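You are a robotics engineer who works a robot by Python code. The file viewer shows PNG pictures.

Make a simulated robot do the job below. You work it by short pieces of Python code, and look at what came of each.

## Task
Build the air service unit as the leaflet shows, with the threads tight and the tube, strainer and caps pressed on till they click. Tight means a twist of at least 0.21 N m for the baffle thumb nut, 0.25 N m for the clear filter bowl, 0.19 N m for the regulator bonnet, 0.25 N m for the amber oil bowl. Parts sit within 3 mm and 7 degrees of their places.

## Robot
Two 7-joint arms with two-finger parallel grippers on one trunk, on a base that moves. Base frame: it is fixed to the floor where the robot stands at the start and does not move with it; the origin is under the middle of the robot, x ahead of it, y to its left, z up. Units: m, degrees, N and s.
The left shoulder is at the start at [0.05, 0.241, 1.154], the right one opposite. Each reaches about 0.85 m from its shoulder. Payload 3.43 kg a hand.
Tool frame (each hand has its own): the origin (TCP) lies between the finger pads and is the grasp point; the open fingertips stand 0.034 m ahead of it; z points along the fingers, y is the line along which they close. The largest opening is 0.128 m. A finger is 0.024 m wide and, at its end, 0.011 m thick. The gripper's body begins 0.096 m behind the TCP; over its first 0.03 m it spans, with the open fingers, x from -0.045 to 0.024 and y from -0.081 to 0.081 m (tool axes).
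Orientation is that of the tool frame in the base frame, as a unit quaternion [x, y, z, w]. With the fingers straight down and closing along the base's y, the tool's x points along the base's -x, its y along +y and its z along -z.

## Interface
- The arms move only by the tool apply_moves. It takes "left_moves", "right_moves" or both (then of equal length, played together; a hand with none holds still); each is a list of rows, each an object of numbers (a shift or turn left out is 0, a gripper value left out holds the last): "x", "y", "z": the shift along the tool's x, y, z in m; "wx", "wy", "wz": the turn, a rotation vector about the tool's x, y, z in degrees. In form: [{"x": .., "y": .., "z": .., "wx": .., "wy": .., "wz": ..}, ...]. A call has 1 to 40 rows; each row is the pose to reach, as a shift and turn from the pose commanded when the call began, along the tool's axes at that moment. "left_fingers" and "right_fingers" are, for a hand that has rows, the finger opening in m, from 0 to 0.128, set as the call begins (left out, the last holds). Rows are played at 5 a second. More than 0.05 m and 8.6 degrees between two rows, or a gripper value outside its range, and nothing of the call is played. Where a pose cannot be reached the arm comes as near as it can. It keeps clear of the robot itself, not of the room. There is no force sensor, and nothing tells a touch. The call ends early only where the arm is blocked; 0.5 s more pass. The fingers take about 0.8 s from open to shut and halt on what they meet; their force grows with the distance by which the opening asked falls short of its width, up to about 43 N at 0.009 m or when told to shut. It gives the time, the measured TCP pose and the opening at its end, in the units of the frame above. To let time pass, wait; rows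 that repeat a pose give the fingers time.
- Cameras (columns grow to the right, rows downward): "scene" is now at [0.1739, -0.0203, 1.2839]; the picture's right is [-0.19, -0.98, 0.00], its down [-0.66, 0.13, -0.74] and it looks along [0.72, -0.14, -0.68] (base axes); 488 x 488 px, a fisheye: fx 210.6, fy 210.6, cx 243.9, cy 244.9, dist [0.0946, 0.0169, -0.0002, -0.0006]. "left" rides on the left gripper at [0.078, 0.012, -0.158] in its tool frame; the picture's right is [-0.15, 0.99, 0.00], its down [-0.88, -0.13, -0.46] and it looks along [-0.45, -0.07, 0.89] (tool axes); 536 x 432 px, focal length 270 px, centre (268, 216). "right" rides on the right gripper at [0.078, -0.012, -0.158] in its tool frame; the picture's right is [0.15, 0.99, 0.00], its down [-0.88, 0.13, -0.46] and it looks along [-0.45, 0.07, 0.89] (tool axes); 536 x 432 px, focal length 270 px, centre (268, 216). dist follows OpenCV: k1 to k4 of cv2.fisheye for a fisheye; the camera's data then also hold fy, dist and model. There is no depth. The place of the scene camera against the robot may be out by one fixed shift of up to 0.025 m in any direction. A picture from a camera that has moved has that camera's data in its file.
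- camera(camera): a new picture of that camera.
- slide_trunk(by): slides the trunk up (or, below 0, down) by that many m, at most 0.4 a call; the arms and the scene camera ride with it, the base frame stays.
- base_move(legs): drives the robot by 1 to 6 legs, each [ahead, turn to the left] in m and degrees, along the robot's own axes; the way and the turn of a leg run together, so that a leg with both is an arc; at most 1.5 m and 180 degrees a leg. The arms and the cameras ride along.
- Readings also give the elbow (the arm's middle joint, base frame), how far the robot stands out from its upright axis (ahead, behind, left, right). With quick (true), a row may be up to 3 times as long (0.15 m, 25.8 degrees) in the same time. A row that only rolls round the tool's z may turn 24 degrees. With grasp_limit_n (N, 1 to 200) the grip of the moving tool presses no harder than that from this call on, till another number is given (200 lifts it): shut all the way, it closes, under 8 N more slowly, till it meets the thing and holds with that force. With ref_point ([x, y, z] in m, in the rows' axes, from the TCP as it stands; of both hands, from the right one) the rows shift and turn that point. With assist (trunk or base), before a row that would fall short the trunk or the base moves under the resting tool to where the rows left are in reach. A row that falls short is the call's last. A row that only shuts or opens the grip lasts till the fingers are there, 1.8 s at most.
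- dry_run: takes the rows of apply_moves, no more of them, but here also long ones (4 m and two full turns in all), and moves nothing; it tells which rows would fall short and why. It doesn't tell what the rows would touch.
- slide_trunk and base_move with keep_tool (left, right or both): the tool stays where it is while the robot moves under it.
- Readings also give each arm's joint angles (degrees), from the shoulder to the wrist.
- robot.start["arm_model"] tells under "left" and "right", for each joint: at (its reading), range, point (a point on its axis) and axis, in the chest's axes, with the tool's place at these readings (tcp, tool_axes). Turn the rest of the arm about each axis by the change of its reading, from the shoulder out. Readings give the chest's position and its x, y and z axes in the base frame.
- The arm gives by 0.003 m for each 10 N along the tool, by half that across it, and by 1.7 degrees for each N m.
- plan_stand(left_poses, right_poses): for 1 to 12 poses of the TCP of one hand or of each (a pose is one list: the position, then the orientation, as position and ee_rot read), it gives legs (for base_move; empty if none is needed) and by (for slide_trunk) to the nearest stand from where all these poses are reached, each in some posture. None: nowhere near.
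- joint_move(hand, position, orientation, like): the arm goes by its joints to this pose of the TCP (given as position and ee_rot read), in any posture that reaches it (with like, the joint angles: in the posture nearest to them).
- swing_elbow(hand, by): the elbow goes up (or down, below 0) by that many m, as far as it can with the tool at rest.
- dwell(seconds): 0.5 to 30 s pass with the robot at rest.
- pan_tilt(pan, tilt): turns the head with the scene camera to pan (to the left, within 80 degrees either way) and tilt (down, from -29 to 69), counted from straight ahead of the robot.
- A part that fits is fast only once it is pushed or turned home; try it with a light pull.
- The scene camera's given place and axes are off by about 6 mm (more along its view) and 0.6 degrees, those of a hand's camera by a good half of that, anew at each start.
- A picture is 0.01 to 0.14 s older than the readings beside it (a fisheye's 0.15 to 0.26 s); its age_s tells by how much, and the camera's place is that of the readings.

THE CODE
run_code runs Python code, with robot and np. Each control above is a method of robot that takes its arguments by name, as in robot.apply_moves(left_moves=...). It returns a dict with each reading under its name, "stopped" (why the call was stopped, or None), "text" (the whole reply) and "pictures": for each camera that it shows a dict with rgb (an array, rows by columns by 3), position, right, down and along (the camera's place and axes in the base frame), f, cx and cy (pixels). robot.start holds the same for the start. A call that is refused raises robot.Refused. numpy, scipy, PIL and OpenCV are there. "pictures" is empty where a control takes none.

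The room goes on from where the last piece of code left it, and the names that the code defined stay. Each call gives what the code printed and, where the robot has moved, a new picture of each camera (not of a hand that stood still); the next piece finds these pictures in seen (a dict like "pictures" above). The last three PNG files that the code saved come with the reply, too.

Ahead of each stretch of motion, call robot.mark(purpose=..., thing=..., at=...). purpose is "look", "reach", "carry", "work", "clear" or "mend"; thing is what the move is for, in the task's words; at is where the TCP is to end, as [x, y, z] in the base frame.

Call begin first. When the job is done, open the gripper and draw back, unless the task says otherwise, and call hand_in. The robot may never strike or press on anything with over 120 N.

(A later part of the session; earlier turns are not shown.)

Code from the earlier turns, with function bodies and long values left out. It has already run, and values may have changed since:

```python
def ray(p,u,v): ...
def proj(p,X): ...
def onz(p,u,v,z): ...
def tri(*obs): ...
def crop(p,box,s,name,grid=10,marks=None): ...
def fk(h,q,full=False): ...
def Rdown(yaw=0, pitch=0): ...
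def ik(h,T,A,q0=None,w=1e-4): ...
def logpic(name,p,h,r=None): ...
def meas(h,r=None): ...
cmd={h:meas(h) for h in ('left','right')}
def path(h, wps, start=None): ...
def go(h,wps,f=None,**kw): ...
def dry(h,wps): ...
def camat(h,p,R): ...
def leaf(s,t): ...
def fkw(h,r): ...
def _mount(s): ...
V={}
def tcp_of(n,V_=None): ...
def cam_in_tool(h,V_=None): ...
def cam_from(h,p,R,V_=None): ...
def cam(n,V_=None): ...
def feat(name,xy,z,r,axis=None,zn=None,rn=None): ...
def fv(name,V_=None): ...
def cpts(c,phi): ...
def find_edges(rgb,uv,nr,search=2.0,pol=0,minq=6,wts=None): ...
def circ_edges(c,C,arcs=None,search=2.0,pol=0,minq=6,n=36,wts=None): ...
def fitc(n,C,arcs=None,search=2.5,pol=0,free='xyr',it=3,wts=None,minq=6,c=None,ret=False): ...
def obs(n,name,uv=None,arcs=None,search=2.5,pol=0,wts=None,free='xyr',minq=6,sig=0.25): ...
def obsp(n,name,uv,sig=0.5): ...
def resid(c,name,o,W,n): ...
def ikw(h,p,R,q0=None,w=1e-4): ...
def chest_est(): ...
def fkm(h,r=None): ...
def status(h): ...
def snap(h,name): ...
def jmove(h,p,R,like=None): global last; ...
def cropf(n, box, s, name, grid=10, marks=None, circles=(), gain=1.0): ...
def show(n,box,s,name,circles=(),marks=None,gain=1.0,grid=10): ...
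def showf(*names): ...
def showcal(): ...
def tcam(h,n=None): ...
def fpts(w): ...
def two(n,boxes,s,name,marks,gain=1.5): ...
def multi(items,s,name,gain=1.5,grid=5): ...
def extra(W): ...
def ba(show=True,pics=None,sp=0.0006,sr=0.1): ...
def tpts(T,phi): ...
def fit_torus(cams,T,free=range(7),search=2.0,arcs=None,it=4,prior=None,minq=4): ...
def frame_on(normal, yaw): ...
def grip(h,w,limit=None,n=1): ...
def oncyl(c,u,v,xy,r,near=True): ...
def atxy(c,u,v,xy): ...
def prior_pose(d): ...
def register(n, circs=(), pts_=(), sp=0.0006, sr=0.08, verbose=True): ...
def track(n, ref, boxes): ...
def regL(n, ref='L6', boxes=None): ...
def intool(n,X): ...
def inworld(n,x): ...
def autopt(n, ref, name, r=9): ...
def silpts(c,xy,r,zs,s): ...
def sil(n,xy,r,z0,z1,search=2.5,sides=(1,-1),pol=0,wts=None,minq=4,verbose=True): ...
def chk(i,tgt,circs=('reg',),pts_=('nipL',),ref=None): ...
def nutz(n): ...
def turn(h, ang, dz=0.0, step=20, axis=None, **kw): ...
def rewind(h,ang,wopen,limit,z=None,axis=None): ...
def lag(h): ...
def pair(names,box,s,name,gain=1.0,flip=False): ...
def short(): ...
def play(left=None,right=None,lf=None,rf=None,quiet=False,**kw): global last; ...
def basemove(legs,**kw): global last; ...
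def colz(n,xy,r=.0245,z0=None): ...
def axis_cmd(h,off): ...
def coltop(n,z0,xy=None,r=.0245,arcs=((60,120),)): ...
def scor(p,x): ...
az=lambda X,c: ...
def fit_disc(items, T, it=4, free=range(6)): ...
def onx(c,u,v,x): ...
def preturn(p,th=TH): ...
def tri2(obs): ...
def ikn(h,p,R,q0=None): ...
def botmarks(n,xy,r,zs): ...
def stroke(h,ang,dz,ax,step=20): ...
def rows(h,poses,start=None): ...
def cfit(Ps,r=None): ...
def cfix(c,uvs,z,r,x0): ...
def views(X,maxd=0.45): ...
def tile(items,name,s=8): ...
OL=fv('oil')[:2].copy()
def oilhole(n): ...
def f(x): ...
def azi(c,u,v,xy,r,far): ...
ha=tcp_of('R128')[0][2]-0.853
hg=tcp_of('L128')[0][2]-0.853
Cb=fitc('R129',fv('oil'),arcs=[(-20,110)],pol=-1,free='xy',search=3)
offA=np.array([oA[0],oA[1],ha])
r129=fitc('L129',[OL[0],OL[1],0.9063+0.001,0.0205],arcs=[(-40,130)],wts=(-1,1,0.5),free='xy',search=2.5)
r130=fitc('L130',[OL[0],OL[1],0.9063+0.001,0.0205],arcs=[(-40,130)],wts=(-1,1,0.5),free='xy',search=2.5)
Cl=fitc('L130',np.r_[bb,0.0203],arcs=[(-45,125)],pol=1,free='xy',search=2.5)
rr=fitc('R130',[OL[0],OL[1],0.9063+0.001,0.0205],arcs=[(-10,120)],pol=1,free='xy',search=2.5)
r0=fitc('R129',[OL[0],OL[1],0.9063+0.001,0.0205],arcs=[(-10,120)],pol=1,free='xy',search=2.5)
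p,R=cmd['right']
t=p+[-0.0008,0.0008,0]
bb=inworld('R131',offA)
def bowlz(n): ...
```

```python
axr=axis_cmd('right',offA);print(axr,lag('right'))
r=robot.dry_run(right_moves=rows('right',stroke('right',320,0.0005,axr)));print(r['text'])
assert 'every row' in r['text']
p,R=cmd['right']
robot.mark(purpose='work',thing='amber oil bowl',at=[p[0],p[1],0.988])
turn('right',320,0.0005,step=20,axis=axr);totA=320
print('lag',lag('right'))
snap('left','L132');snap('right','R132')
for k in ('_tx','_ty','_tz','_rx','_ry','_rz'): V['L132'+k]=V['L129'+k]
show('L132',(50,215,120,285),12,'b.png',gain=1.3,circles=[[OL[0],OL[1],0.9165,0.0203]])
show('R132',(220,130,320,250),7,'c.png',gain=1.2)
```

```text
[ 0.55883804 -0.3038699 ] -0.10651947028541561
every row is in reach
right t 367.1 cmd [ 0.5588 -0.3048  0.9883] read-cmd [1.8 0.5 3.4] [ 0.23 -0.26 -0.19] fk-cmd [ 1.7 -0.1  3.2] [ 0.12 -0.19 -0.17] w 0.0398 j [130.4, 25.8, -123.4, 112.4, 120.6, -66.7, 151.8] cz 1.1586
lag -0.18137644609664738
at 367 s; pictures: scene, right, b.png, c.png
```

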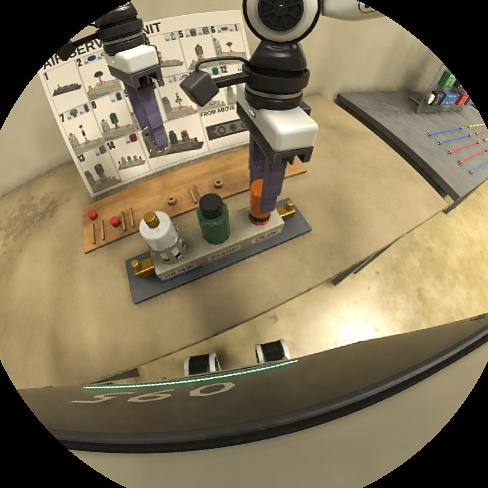

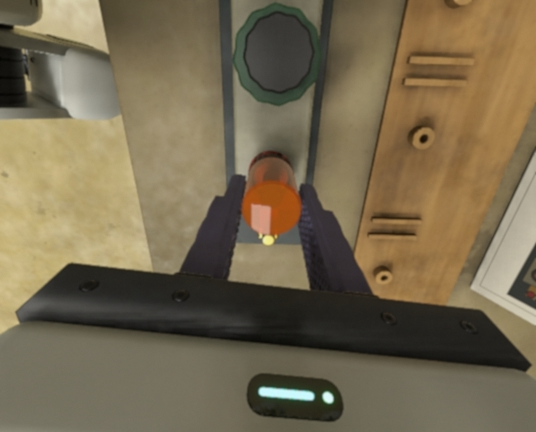

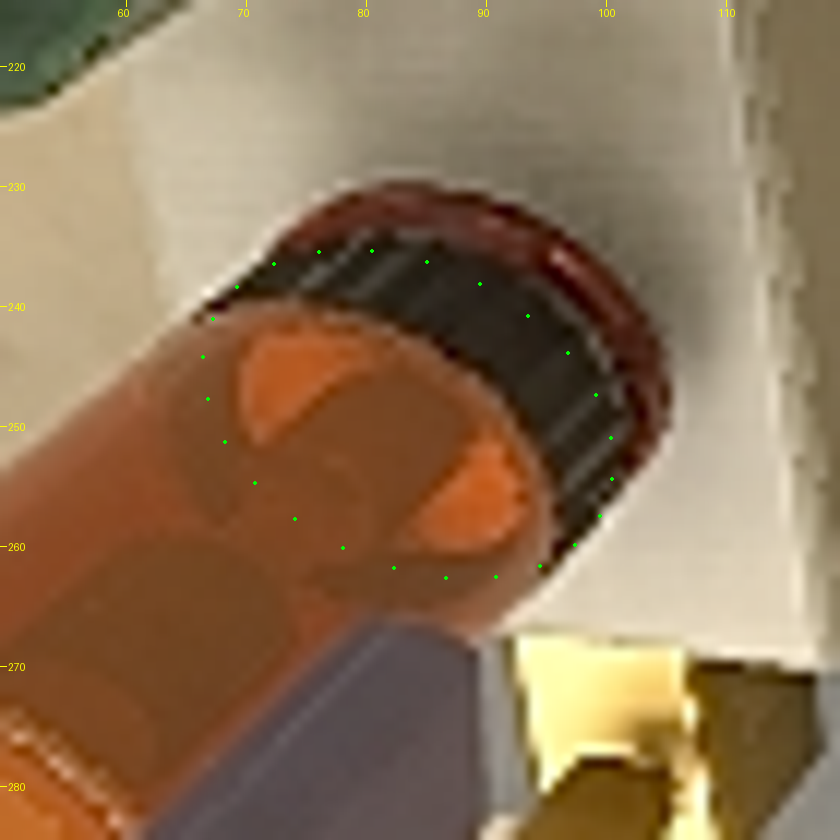

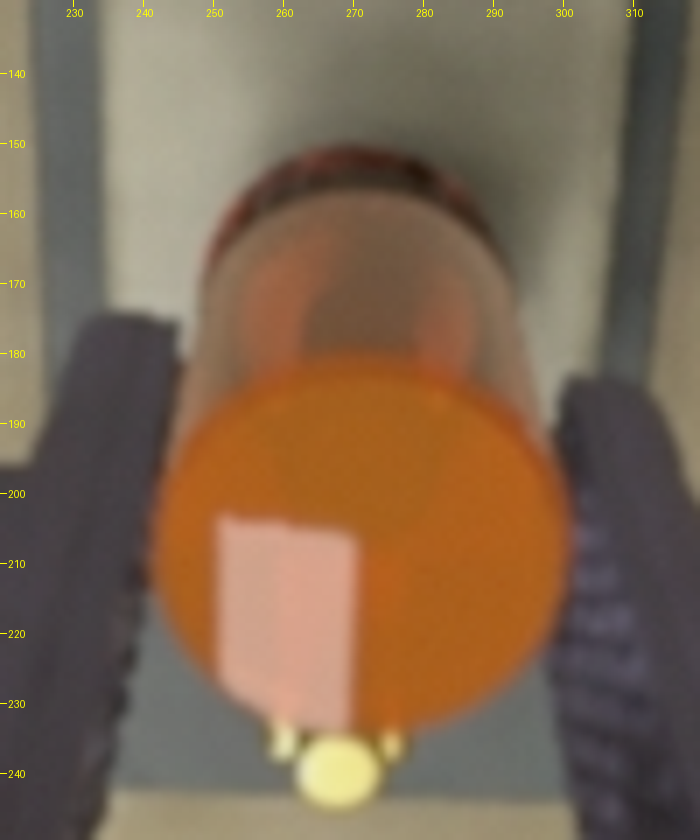

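```python
rewind('right',320,0.052,20,axis=axr)
print('lag0',lag('right'))
turn('right',320,0.0018,step=20,axis=axr);totA+=320
print(totA,'lag',lag('right'))
snap('left','L133')
for k in ('_tx','_ty','_tz','_rx','_ry','_rz'): V['L133'+k]=V['L129'+k]
show('L133',(50,215,120,285),10,'a.png',gain=1.3,circles=[[OL[0],OL[1],0.9165,0.0203]])
if lag('right')<0.45:
    rewind('right',320,0.052,20,axis=axr)
    print('lag0',lag('right'))
    turn('right',320,0.0018,step=20,axis=axr);totA+=320
    print(totA,'lag',lag('right'))
snap('left','L134');snap('right','R134')
for k in ('_tx','_ty','_tz','_rx','_ry','_rz'): V['L134'+k]=V['L129'+k]
show('L134',(50,215,120,285),10,'b.png',gain=1.3,circles=[[OL[0],OL[1],0.9165,0.0203]])
```

```text
right t 367.8 cmd [ 0.5588 -0.3048  0.9883] read-cmd [0.2 0.7 0.1] [ 0.15 -0.17 -0.19] fk-cmd [-0.3  0.8 -0.4] [ 0.14 -0.09 -0.1 ] w 0.0517 j [130.2, 25.7, -123.6, 112.9, 120.3, -66.2, 152.2] cz 1.1584
right t 371.3 cmd [ 0.5582 -0.3046  0.9883] read-cmd [ 0.4 -1.7 -0.3] [-0.15  0.07  0.31] fk-cmd [ 0.4 -1.   1.3] [-0.15 -0.03  0.32] w 0.0517 j [103.6, 33.5, -92.5, 112.7, 102.3, -90.4, -159.1] cz 1.1574
right t 372.5 cmd [ 0.5582 -0.3046  0.9883] read-cmd [ 0.3 -3.7 -0.4] [-0.15  0.07 -0.27] fk-cmd [ 0.6 -2.1  0.9] [-0.24 -0.05 -0.2 ] w 0.0396 j [103.6, 33.6, -92.6, 112.7, 102.2, -90.4, -158.7] cz 1.1574
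lag0 -0.23404907315518447
right t 376.4 cmd [ 0.5588 -0.3048  0.9865] read-cmd [ 1.3 -1.3 -0.8] [-0.16  0.01 -0.11] fk-cmd [ 1.2 -1.9 -1. ] [-0.19 -0.09 -0.08] w 0.0395 j [129.5, 26.1, -123.0, 112.6, 119.5, -67.1, 152.3] cz 1.1563
640 lag -0.0988468598448331
right t 377.1 cmd [ 0.5588 -0.3048  0.9865] read-cmd [ 0.9 -1.3 -1.5] [-0.25 -0.06 -0.19] fk-cmd [ 0.7 -1.1 -1.3] [-0.26  0.02 -0.27] w 0.0517 j [129.5, 25.9, -123.0, 112.6, 119.6, -67.1, 152.6] cz 1.1563
right t 380.6 cmd [ 0.5582 -0.3046  0.9865] read-cmd [-0.6 -0.1  0.3] [-0.07 -0.15  0.2 ] fk-cmd [ 0.9  0.1 -0.9] [-0.14 -0.11  0.19] w 0.0517 j [103.5, 33.3, -92.6, 112.7, 102.1, -90.2, -158.8] cz 1.1546
right t 382.0 cmd [ 0.5582 -0.3046  0.9865] read-cmd [ 1.  -0.7 -0.4] [-0.17 -0.19  0.09] fk-cmd [ 2.  -0.8 -0.6] [-0.24 -0.17  0.1 ] w 0.0402 j [103.5, 33.3, -92.6, 112.5, 102.0, -90.3, -158.9] cz 1.1547
lag0 0.09479876119876912
right t 385.8 cmd [ 0.5588 -0.3048  0.9847] read-cmd [ 1.2 -1.8 -1.1] [-0.17 -0.15 -0.11] fk-cmd [ 1.5 -1.3 -0.1] [-0.02 -0.18 -0.3 ] w 0.0402 j [128.9, 26.3, -122.6, 112.7, 118.9, -67.1, 152.9] cz 1.1572
960 lag -0.2060848770220998
at 386 s; pictures: scene, right, a.png, b.png
```

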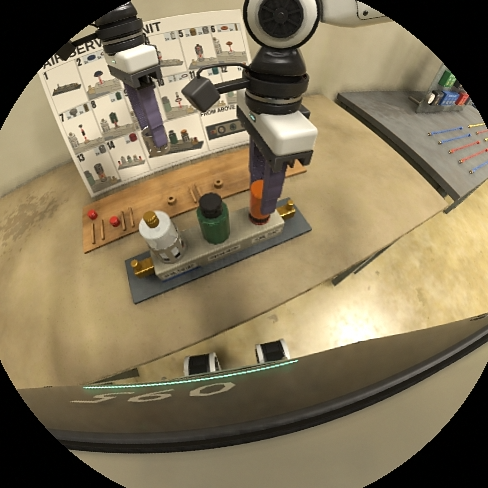

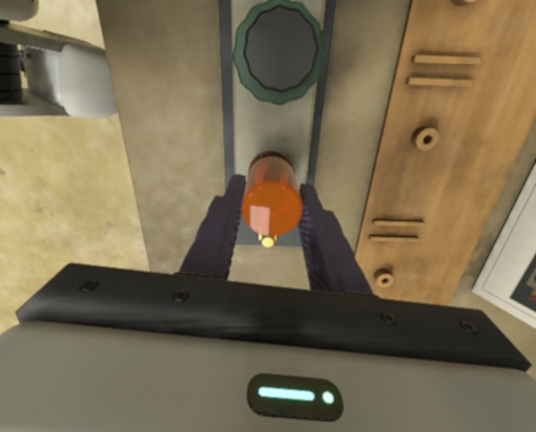

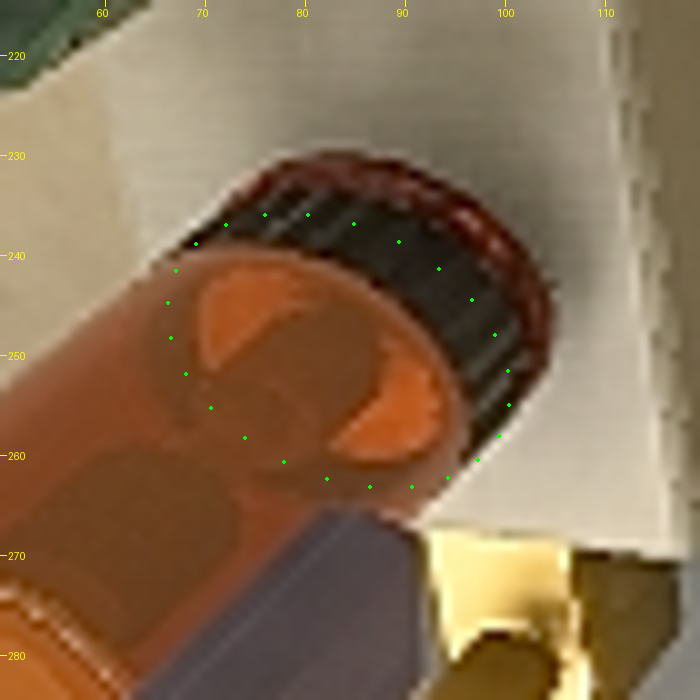

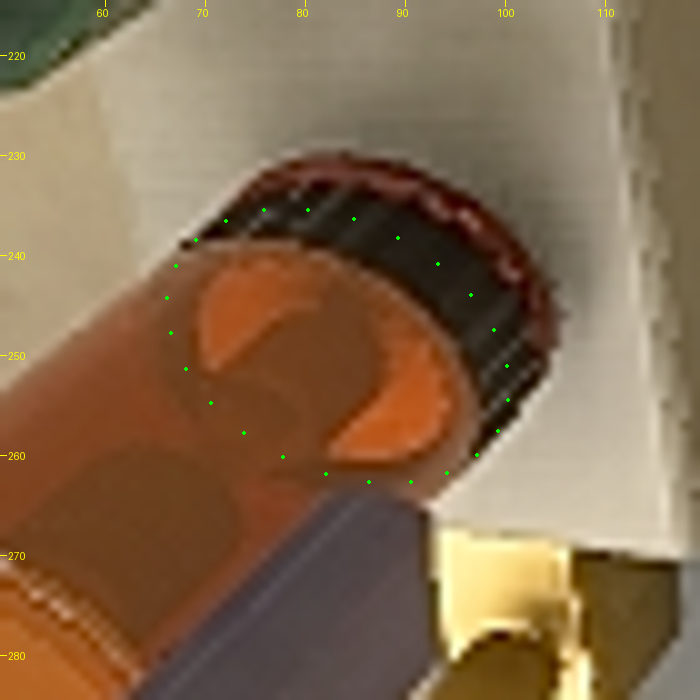

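```python
rewind('right',200,0.052,20,axis=axr)
print('lag0',lag('right'))
turn('right',95,0.0005,step=19,axis=axr,quiet=True);totA+=95;print(totA,round(lag('right'),2))
for k in range(7):
    if lag('right')>0.6: break
    turn('right',15,0.0001,axis=axr,quiet=True);totA+=15;print(totA,'lag',round(lag('right'),2))
status('right')
snap('left','L135');snap('right','R135')
for k in ('_tx','_ty','_tz','_rx','_ry','_rz'): V['L135'+k]=V['L129'+k]
show('L135',(50,215,120,285),10,'b.png',gain=1.3,circles=[[OL[0],OL[1],0.9105,0.0203]])
```

```text
right t 386.6 cmd [ 0.5588 -0.3048  0.9847] read-cmd [ 0.2 -0.4 -0.3] [ 0.15 -0.17  0.13] fk-cmd [ 0.7 -0.8 -0.2] [-0.06 -0.21  0.16] w 0.0521 j [128.9, 26.3, -122.5, 112.9, 118.8, -67.1, 152.7] cz 1.1572
right t 389.0 cmd [ 0.5586 -0.303   0.9847] read-cmd [ 0.2 -0.5 -0.5] [0.39 0.12 0.34] fk-cmd [1.3 0.1 0.4] [0.17 0.01 0.23] w 0.0521 j [110.3, 32.4, -100.9, 112.5, 106.0, -83.7, -40.4] cz 1.1567
right t 390.4 cmd [ 0.5586 -0.303   0.9847] read-cmd [ 0.3 -0.5 -0.6] [ 0.16  0.02 -0.23] fk-cmd [ 1.9 -0.   0.5] [ 0.19 -0.01 -0.16] w 0.0394 j [110.3, 32.4, -100.9, 112.4, 106.0, -83.7, -40.1] cz 1.1567
lag0 -0.19856358069692548
1055 -0.39
1070 lag -0.2
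1085 lag 0.25
1100 lag 1.09
right t 394.0 cmd [ 0.5596 -0.3044  0.9839] read-cmd [ 1.8 -1.1  0.8] [0.   0.   1.17] fk-cmd [ 2.2 -1.9  0.1] [-0.01  0.01  1.01] w 0.0395 j [120.9, 29.7, -113.8, 112.3, 112.6, -74.1, 95.0] cz 1.1592
at 394 s; pictures: scene, right, b.png
```

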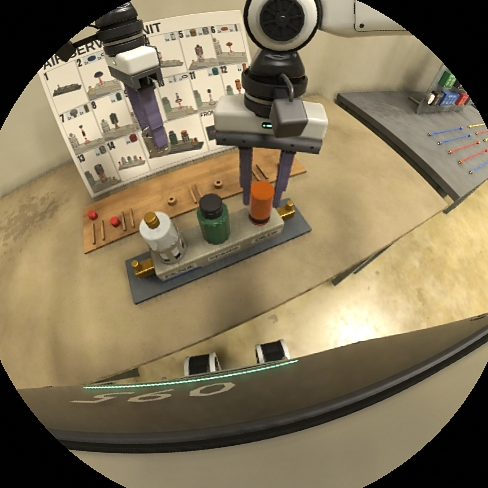

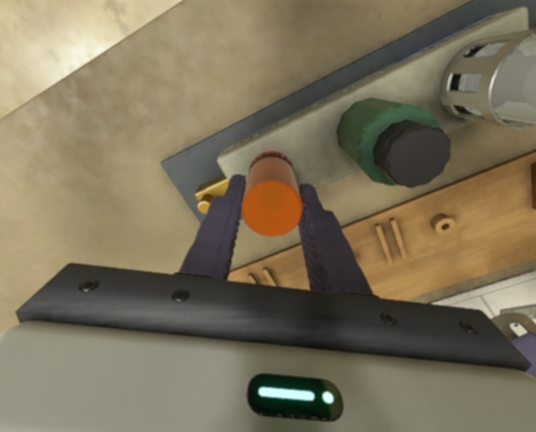

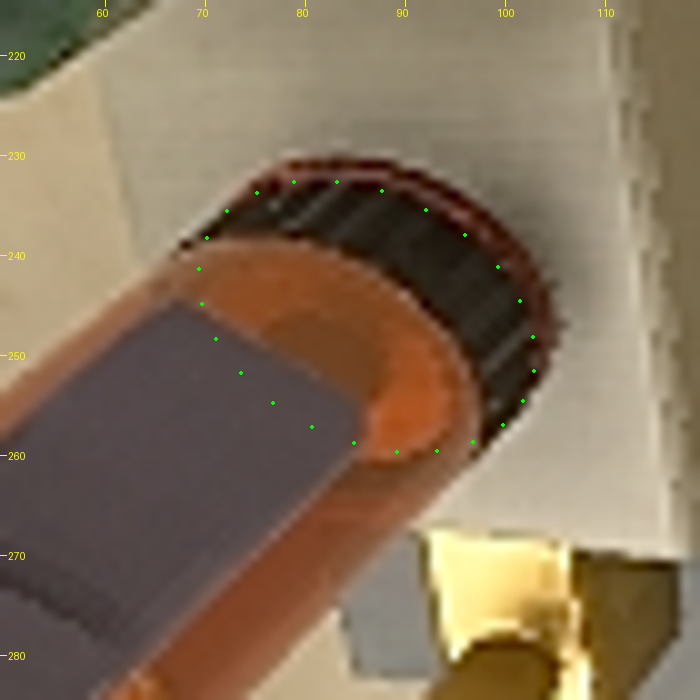

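```python
pz=tcp_of('L135')[0][2]
show('L135',(215,145,315,245),8,'a.png',gain=1.3)
show('L128',(215,145,315,245),8,'b.png',gain=1.3)
p,R=cmd['right']
PK=np.array([0.645,-0.515,0.985]);RP=Rdown(55,55)
wr=[((p[0],p[1],1.03),R,0.12),((0.585,-0.40,1.04),Rdown(0,15),0.2,42),(PK,RP,0.2,42)]
dry('right',wr)
for X in ([0.558,-0.3756,0.9125],[OL[0],OL[1],0.9063],[OL[0],OL[1],0.99]):
    c0=cam('R135');pt,Rt=tcp_of('R135');D=RP*Rt.inv()
    cc=dict(c0);cc['position']=PK+D.apply(c0['position']-pt)
    for k in ('right','down','along'): cc[k]=D.apply(c0[k])
    print(proj(cc,np.array(X)),cc['position'])
```

```text
every row is in reach
[427.22767091 169.09001696] [ 0.55445857 -0.66747097  1.01260131]
[425.12736698 183.40339579] [ 0.55445857 -0.66747097  1.01260131]
[422.47831876 253.20075122] [ 0.55445857 -0.66747097  1.01260131]
at 394 s; pictures: scene, a.png, b.png
```

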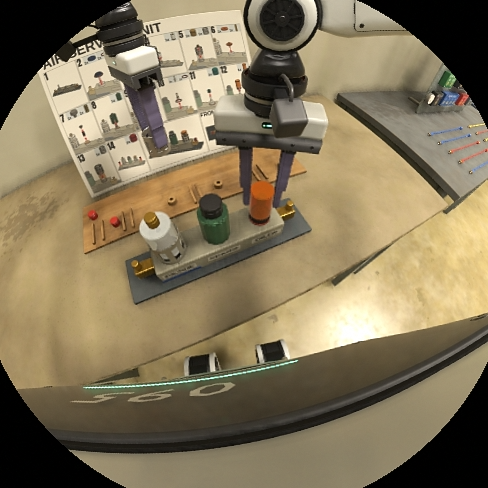

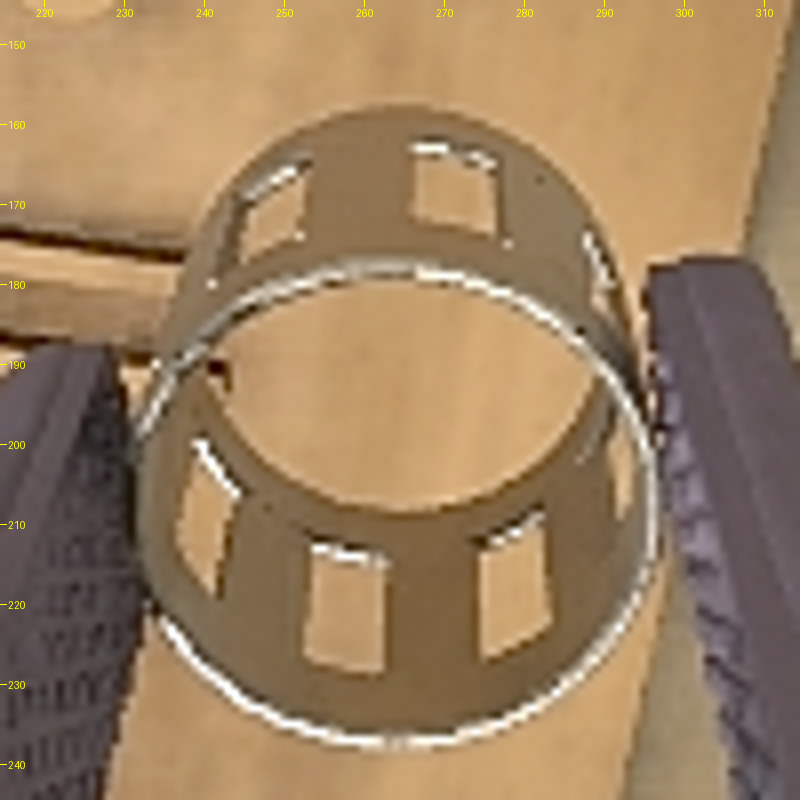

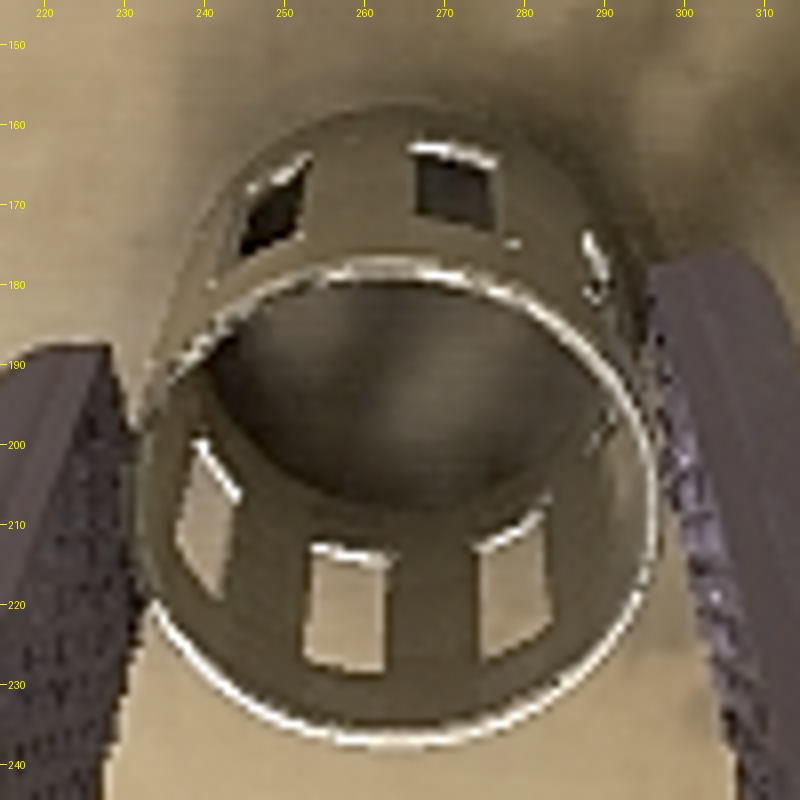

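```python
p,R=cmd['right'];pl,Rl=cmd['left']
c=cam('L135');pz=tcp_of('L135')[0][2]
Cg=fitc('L135',[pl[0],pl[1],pz-(hg-0.048),0.0237],arcs=[(200,370)],pol=-1,free='xy',search=3);oG=intool('L135',Cg[:3]);print('top',oG*1000)
Cgb=fitc('L135',[Cg[0],Cg[1],pz-hg,0.0237],arcs=[(50,160)],pol=1,free='xy',search=3);print('bottom',intool('L135',Cgb[:3])*1000)
Cgi=fitc('L135',[Cg[0],Cg[1],pz-hg,0.0222],arcs=[(225,345)],pol=-1,free='xy',search=3);print('bottom inner',intool('L135',Cgi[:3])*1000)
for uv in [(252.3,227),(262.5,228.5),(274.5,227),(283.3,222.5)]: print(azi(c,*uv,Cg[:2],0.0222,True))
PK=np.array([0.675,-0.50,0.985]);RP=Rdown(70,55)
robot.mark(purpose='clear',thing='amber oil bowl',at=PK.tolist())
wr=[((p[0],p[1],1.03),R,0.12),((0.60,-0.42,1.04),Rdown(10,15),0.2,42),(PK,RP,0.2,42)]
dry('right',wr)
grip('right',0.056,200)
RGd=Rdown(-91.6)
zh=0.9825+hg+0.006
tg=np.r_[OL-RGd.apply(oG*[1,1,0])[:2],zh];print(tg)
wl=[((0.66,-0.285,1.058),Rdown(-86),0.18),((0.578,-0.303,1.058),RGd,0.15),(tg,RGd,0.06)]
dry('left',wl)
b=path('right',wr);a=[(pl,Rl)]*10+path('left',wl);print(len(a),len(b))
print([round(float(np.linalg.norm(a[min(i,len(a)-1)][0]-b[min(i,len(b)-1)][0])),2) for i in range(max(len(a),len(b)))])
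robot.mark(purpose='carry',thing='small guard',at=tg.tolist())
play(left=a,right=b)
snap('left','L136');snap('right','R136')
show('L136',(215,125,315,245),7,'a.png',gain=1.3)
uv=proj(cam('R136'),[OL[0],OL[1],0.965]);print(uv)
cropf('R136',(int(uv[0])-50,int(uv[1])-70,int(uv[0])+50,int(uv[1])+70),6,'b.png',gain=1.3)
```

```text
top [-0.54588228 -0.03432806 11.56230334]
bottom [ 0.113643    0.38641823 59.56129766]
bottom inner [3.84948947e-03 3.65513259e-01 5.95613414e+01]
(-107.2, 1.0117)
(-86.1, 1.0108)
(-61.4, 1.0111)
(-40.8, 1.0115)
every row is in reach
right t 394.7 cmd [ 0.5596 -0.3044  0.9839] read-cmd [ 0.1 -0.5  0.6] [0.   0.   0.08] fk-cmd [ 0.8 -1.2 -0.3] [-0.05  0.1   0.1 ] w 0.0558 j [121.0, 29.6, -113.9, 112.5, 112.7, -74.0, 96.1] cz 1.1592
[ 0.56052733 -0.30492033  1.04806226]
left hand would fall short: row 6, 7, 8, 9, 10, 11 (row 6: the arm would meet the other arm; short by 0.016 m and 1.0 degrees; no clear posture reaches the last pose from here; it does with the base 0.1 m ahead and 0.0 to the left and the trunk moved by -0.15; with assist the robot looks for a place from which the rows are in reach)
21 18
[0.25, 0.25, 0.25, 0.25, 0.26, 0.27, 0.28, 0.29, 0.3, 0.3, 0.29, 0.27, 0.25, 0.23, 0.21, 0.21, 0.22, 0.23, 0.23, 0.23, 0.23]
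left t 399.2 cmd [ 0.5605 -0.3049  1.0481] read-cmd [1.3 1.6 1. ] [-0.16  0.16  0.22] fk-cmd [1.1 0.4 0.9] [-0.22  0.2   0.25] w 0.0494 j [102.1, -6.1, -79.7, 77.2, 100.1, -101.0, 9.8] cz 1.1553
right t 399.2 cmd [ 0.675 -0.5    0.985] read-cmd [ 0.3 -0.6 -1.4] [ 0.15 -0.21  0.07] fk-cmd [ 0.9 -1.1 -1.1] [ 0.11 -0.13 -0.09] w 0.0558 j [88.4, 55.4, -94.6, 65.1, 147.1, -75.2, -86.8] cz 1.1553
[401.38034481 232.00330515]
at 399 s; pictures: scene, right, left, a.png, b.png
```

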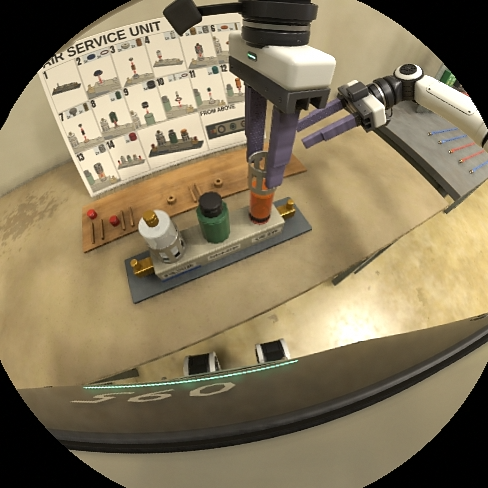

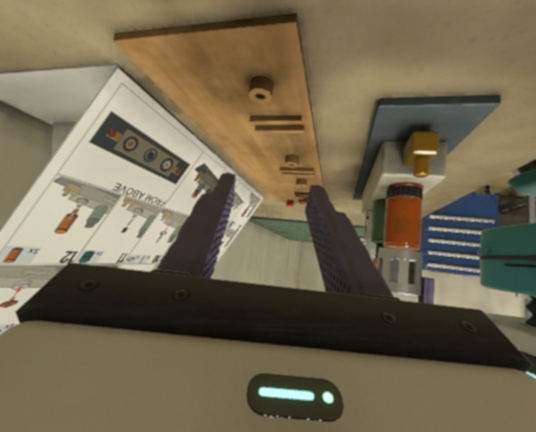

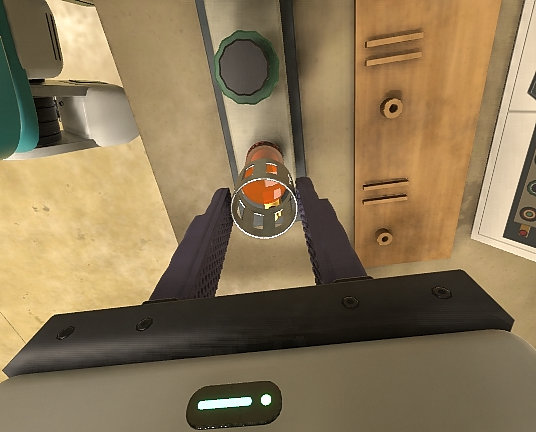

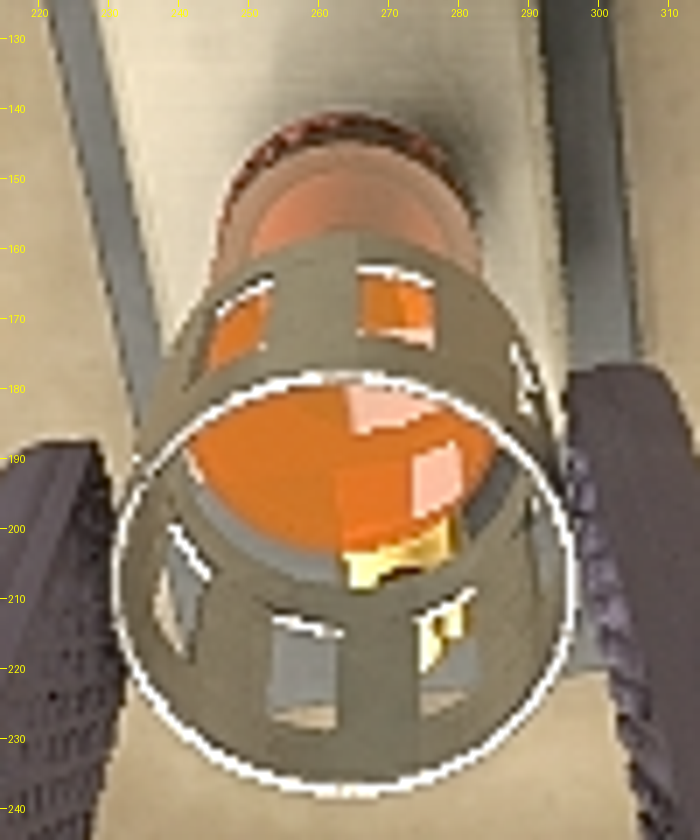

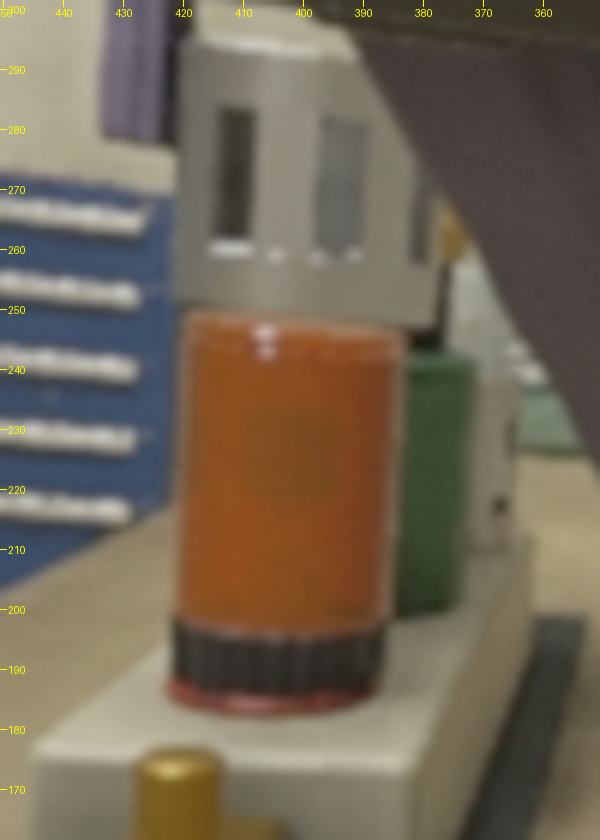

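```python
offG=np.array([0.0,0.0003,hg])
def guardoff(n,top=True):
    gb=inworld(n,offG)
    rr=fitc(n,[OL[0],OL[1],0.9073,0.0205],arcs=[(30,150)],pol=1,free='xy',search=3)
    print(n,'guard bottom',(gb*1000).round(1),'ring',(rr[:2]*1000).round(1),'d',((rr[:2]-gb[:2])*1000).round(2))
    if top:
        tt=fitc(n,[OL[0],OL[1],0.9815,0.0198],arcs=[(215,325)],wts=(-1,0,1),free='xy',search=3);print('bowl top',(tt[:2]*1000).round(1),'d',((tt[:2]-gb[:2])*1000).round(2))
    return gb,rr
gb,rr=guardoff('L136')
sil('L136',OL,0.020,0.925,0.945,wts=(-1,0.5,0.7),minq=2)
sil('R136',OL,0.020,0.955,0.978,wts=(-1,0.3,0.7),minq=2)
sil('R136',gb[:2],0.0237,gb[2]+0.002,gb[2]+0.012,minq=2)
```

```text
L136 guard bottom [ 561.6 -304.7  989.4] ring [ 559.7 -304.2] d [-1.9   0.49]
bowl top [ 560.4 -306.1] d [-1.19 -1.42]
L136 sil [ 560.27 -305.42] r 20.82 across [ 0.98 -0.22]
R136 sil [ 559.78 -305.59] r 20.57 across [-0.98 -0.18]
R136 sil [nan nan] r nan across [-0.98 -0.18]
at 399 s; pictures: none, as the robot has not moved
```

```python
p,R=cmd['left'];t=p+[-0.0015,-0.0005,0]
robot.mark(purpose='carry',thing='small guard',at=[t[0],t[1],0.966])
go('left',[(np.r_[t[:2],p[2]-0.002],R,0.01),(np.r_[t[:2],p[2]-0.018],R,0.02)])
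snap('left','L137');snap('right','R137')
gb,rr=guardoff('L137',False)
show('L137',(215,125,315,245),7,'a.png',gain=1.3)
cropf('R137',(351,162,451,302),6,'b.png',gain=1.3)
```

```text
left t 400.8 cmd [ 0.559  -0.3054  1.0301] read-cmd [ 1.1 -0.6 -0.4] [-0.08  0.08 -0.02] fk-cmd [ 1.5 -0.4  0.4] [-0.07  0.04  0.01] w 0.0494 j [100.3, -6.1, -81.0, 78.4, 98.6, -99.6, 10.2] cz 1.1553
L137 guard bottom [ 560.5 -306.1  970.5] ring [ 560.4 -304.4] d [-0.01  1.65]
at 401 s; pictures: scene, left, a.png, b.png
```

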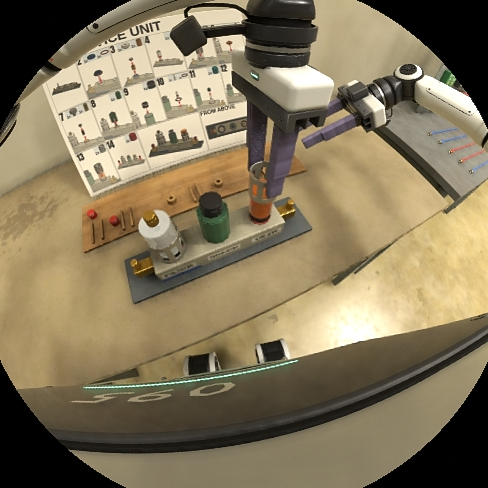

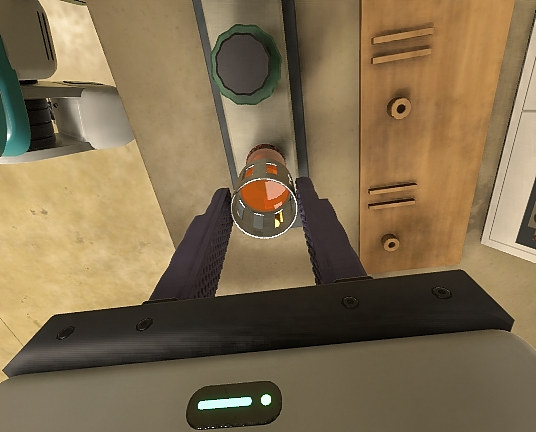

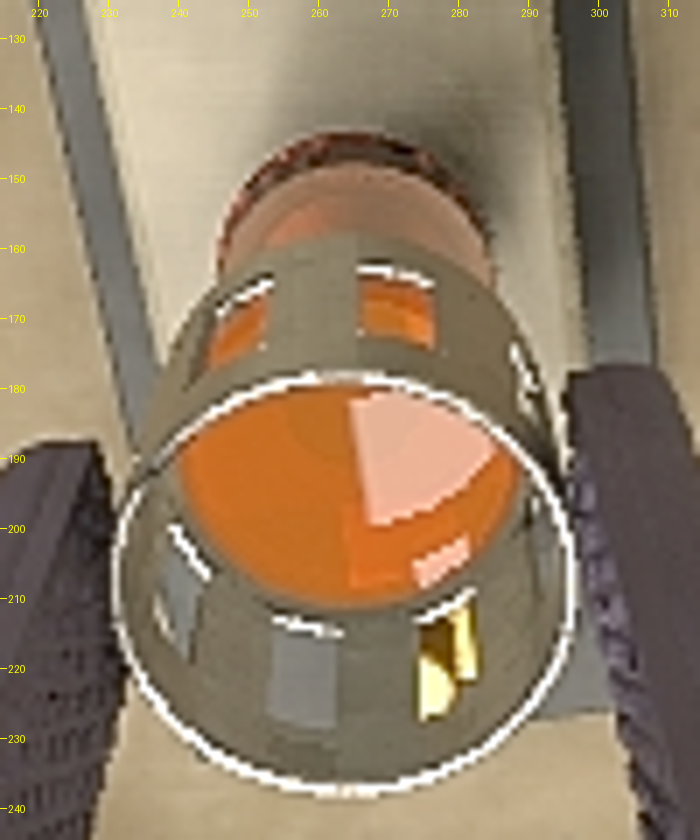

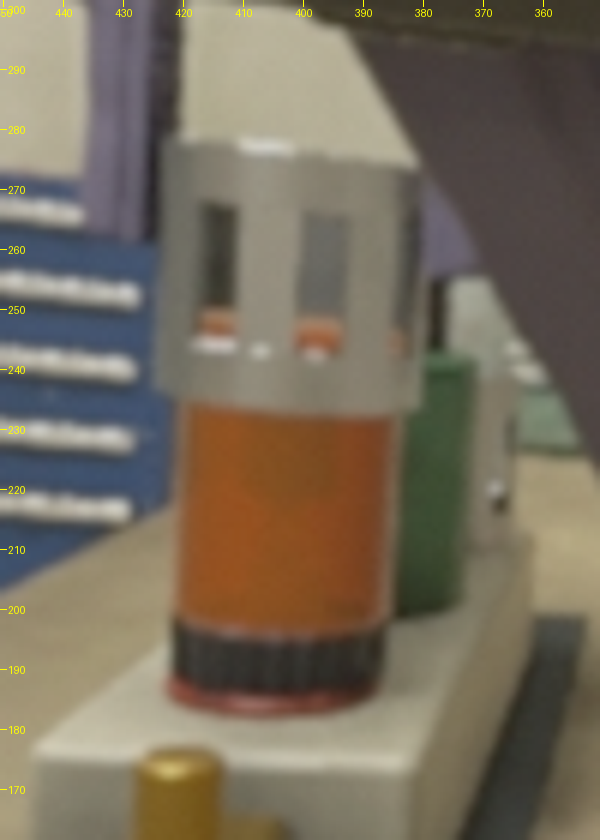

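```python
p,R=cmd['left'];t=p+[0.0,0.0006,0]
go('left',[(np.r_[t[:2],0.985],R,0.05),(np.r_[t[:2],0.9657],R,0.02)])
snap('left','L138');snap('right','R138')
print(inworld('L138',offG)*1000)
show('L138',(215,135,315,245),7,'a.png',gain=1.3)
cropf('R138',(361,162,451,262),8,'b.png',gain=1.3)
```

```text
left t 403.3 cmd [ 0.559  -0.3048  0.9657] read-cmd [-0.1  0.1  2.2] [-0.16  0.   -0.02] fk-cmd [ 0.3 -0.4  1.9] [-0.09  0.02 -0.04] w 0.0494 j [94.8, -5.1, -86.4, 82.0, 94.3, -93.7, 11.5] cz 1.1552
[ 559.36970478 -305.26774835  907.87399654]
at 403 s; pictures: scene, left, a.png, b.png
```

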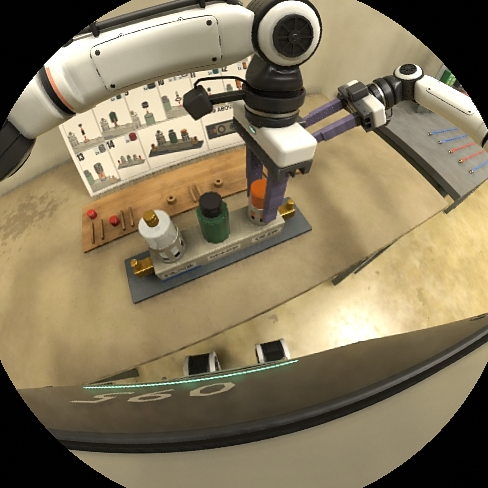

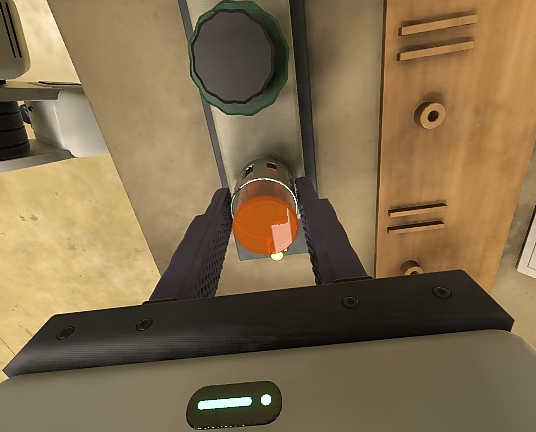

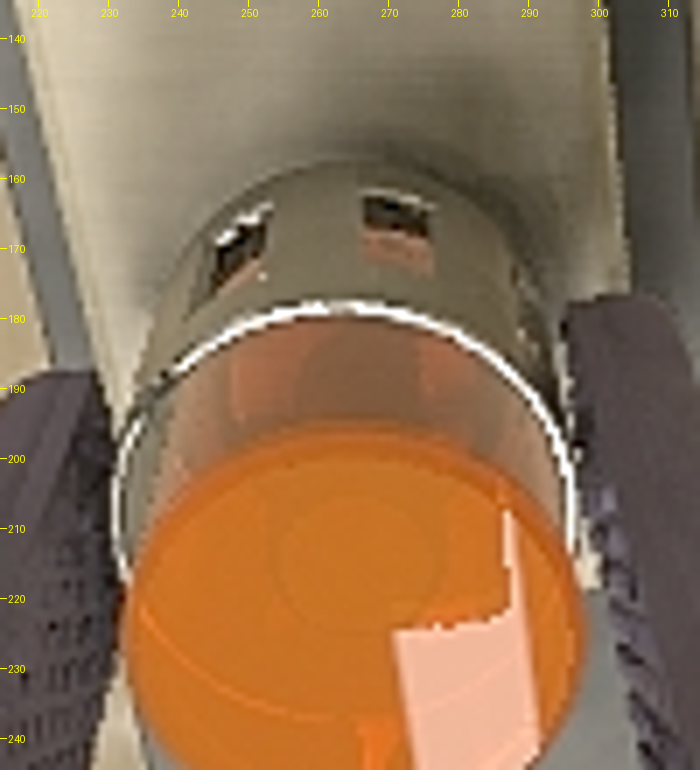

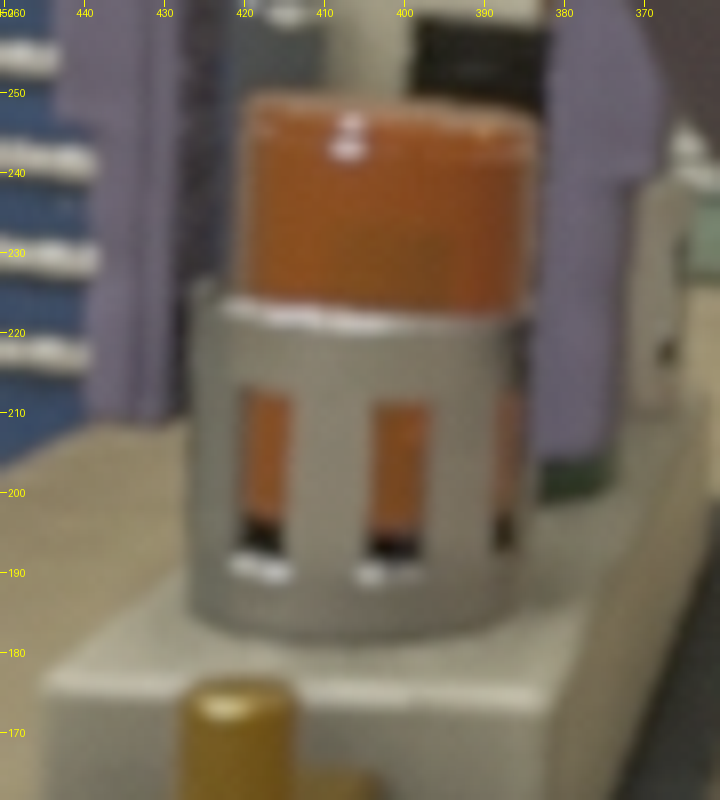

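```python
C1=fv('cap1').copy();C2=fv('cap2').copy();NL=fv('nipL').copy();NR=fv('nipR').copy();print(C1,C2,NL,NR)
tile([('L108',[C1[0],C1[1]-0.01,0.866],45,dict(circles=['cap1',[C1[0],C1[1],0.858,0.0105]])),('L97',[C1[0],C1[1]-0.01,0.866],45,dict(circles=['cap1',[C1[0],C1[1],0.858,0.0105]])),('L97',[C2[0],C2[1],0.866],30,dict(circles=['cap2',[C2[0],C2[1],0.858,0.0105]])),('R138',[NR[0],NR[1],0.90],30,dict(flip=True,circles=['nipR'])),('L135',[NR[0],NR[1],0.90],24,dict(circles=['nipR'])),('L99',[NL[0],NL[1],0.90],24,dict(circles=['nipL']))],'a.png')
c=cam('L108')
for uv in [(270,62),(334,129),(263,69),(329,135)]: print(onz(c,*uv,0.8655)*1000)
```

```text
[ 0.72593433 -0.01516301  0.87474399  0.01060074] [0.78067694 0.04241582 0.87508481 0.01      ] [ 0.56717681 -0.05568365  0.91350171  0.0054452 ] [ 0.55796919 -0.37548117  0.91259471  0.006     ]
[694.62754932 -28.30980034 865.5       ]
[752.58986074 -31.55009582 865.5       ]
[693.66304087 -33.87875753 865.5       ]
[752.76746059 -36.44049211 865.5       ]
at 403 s; pictures: _t.png, a.png
```

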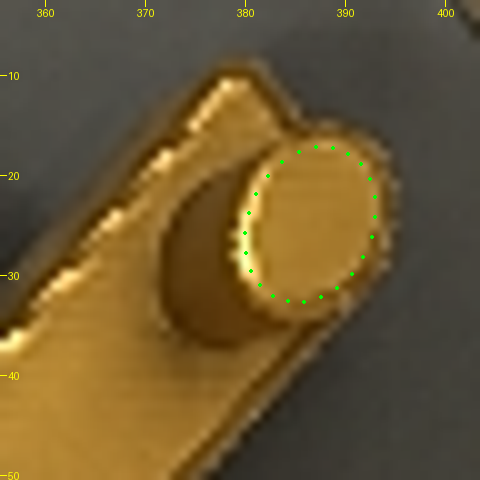

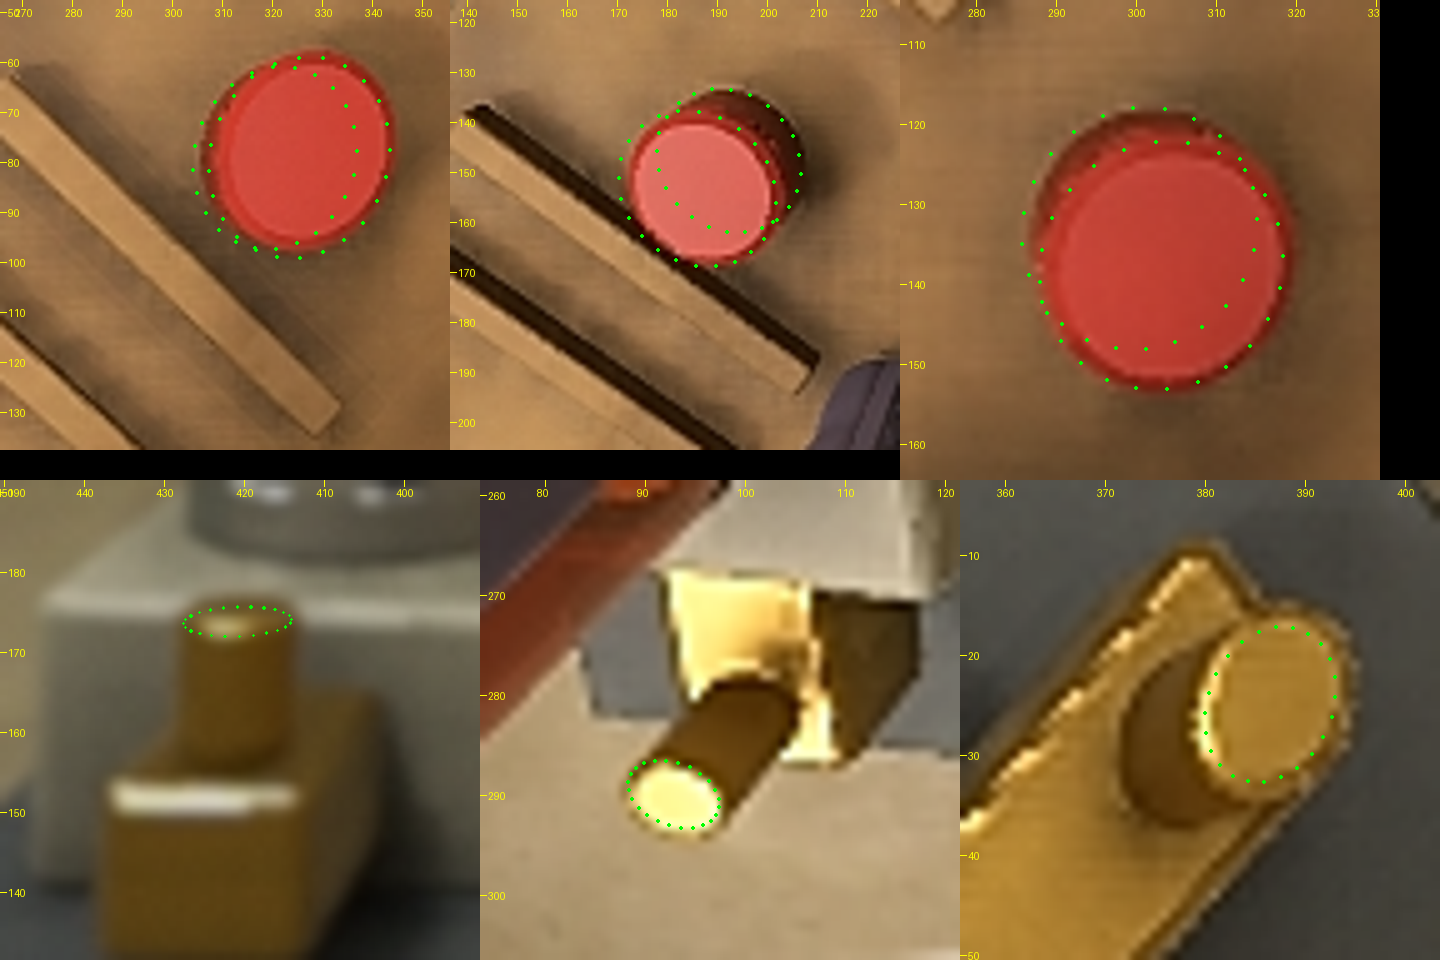

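```python
p,R=cmd['left']
robot.mark(purpose='clear',thing='small guard',at=[p[0],p[1],1.03])
grip('left',0.060,200)
snap('right','R139')
robot.mark(purpose='reach',thing='red cap',at=[C1[0],C1[1]+0.0015,0.918])
go('left',[((p[0],p[1],1.03),R,0.1),((0.655,-0.27,1.03),R,0.2),((0.722,-0.03,0.965),R,0.23),((C1[0],C1[1]+0.0015,0.918),R,0.1)])
snap('left','L140');snap('right','R140')
Cc=fitc('L140',[C1[0],C1[1],0.8745,0.0098],wts=(-0.5,1,0.3),arcs=[(170,370)],free='xy',search=3);print(Cc*1000,intool('L140',Cc[:3])*1000)
show('L140',(235,160,295,220),10,'a.png',circles=[Cc,[Cc[0],Cc[1],0.858,0.0102]])
cropf('R139',(361,162,451,262),6,'b.png',gain=1.3);cropf('R140',(361,162,451,262),6,'c.png',gain=1.3)
```

```text
left t 404.1 cmd [ 0.559  -0.3048  0.9657] read-cmd [ 0.5 -1.6  1. ] [-0.16  0.16 -0.02] fk-cmd [0.7 0.  0.7] [-0.09  0.    0.07] w 0.0603 j [94.7, -5.0, -86.5, 82.1, 94.2, -93.6, 11.6] cz 1.1551
left t 407.7 cmd [ 0.7259 -0.0137  0.918 ] read-cmd [ 1.   1.9 -0.9] [-0.16  0.16 -0.02] fk-cmd [ 0.9  0.5 -0.7] [-0.15  0.1   0.02] w 0.0603 j [87.4, 46.5, -86.9, 100.2, 88.6, -91.4, -22.2] cz 1.1548
[726.19211279 -18.22835662 874.5          9.8       ] [-5.00123256 -0.22641345 43.30220765]
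at 408 s; pictures: scene, left, a.png, b.png, c.png
```

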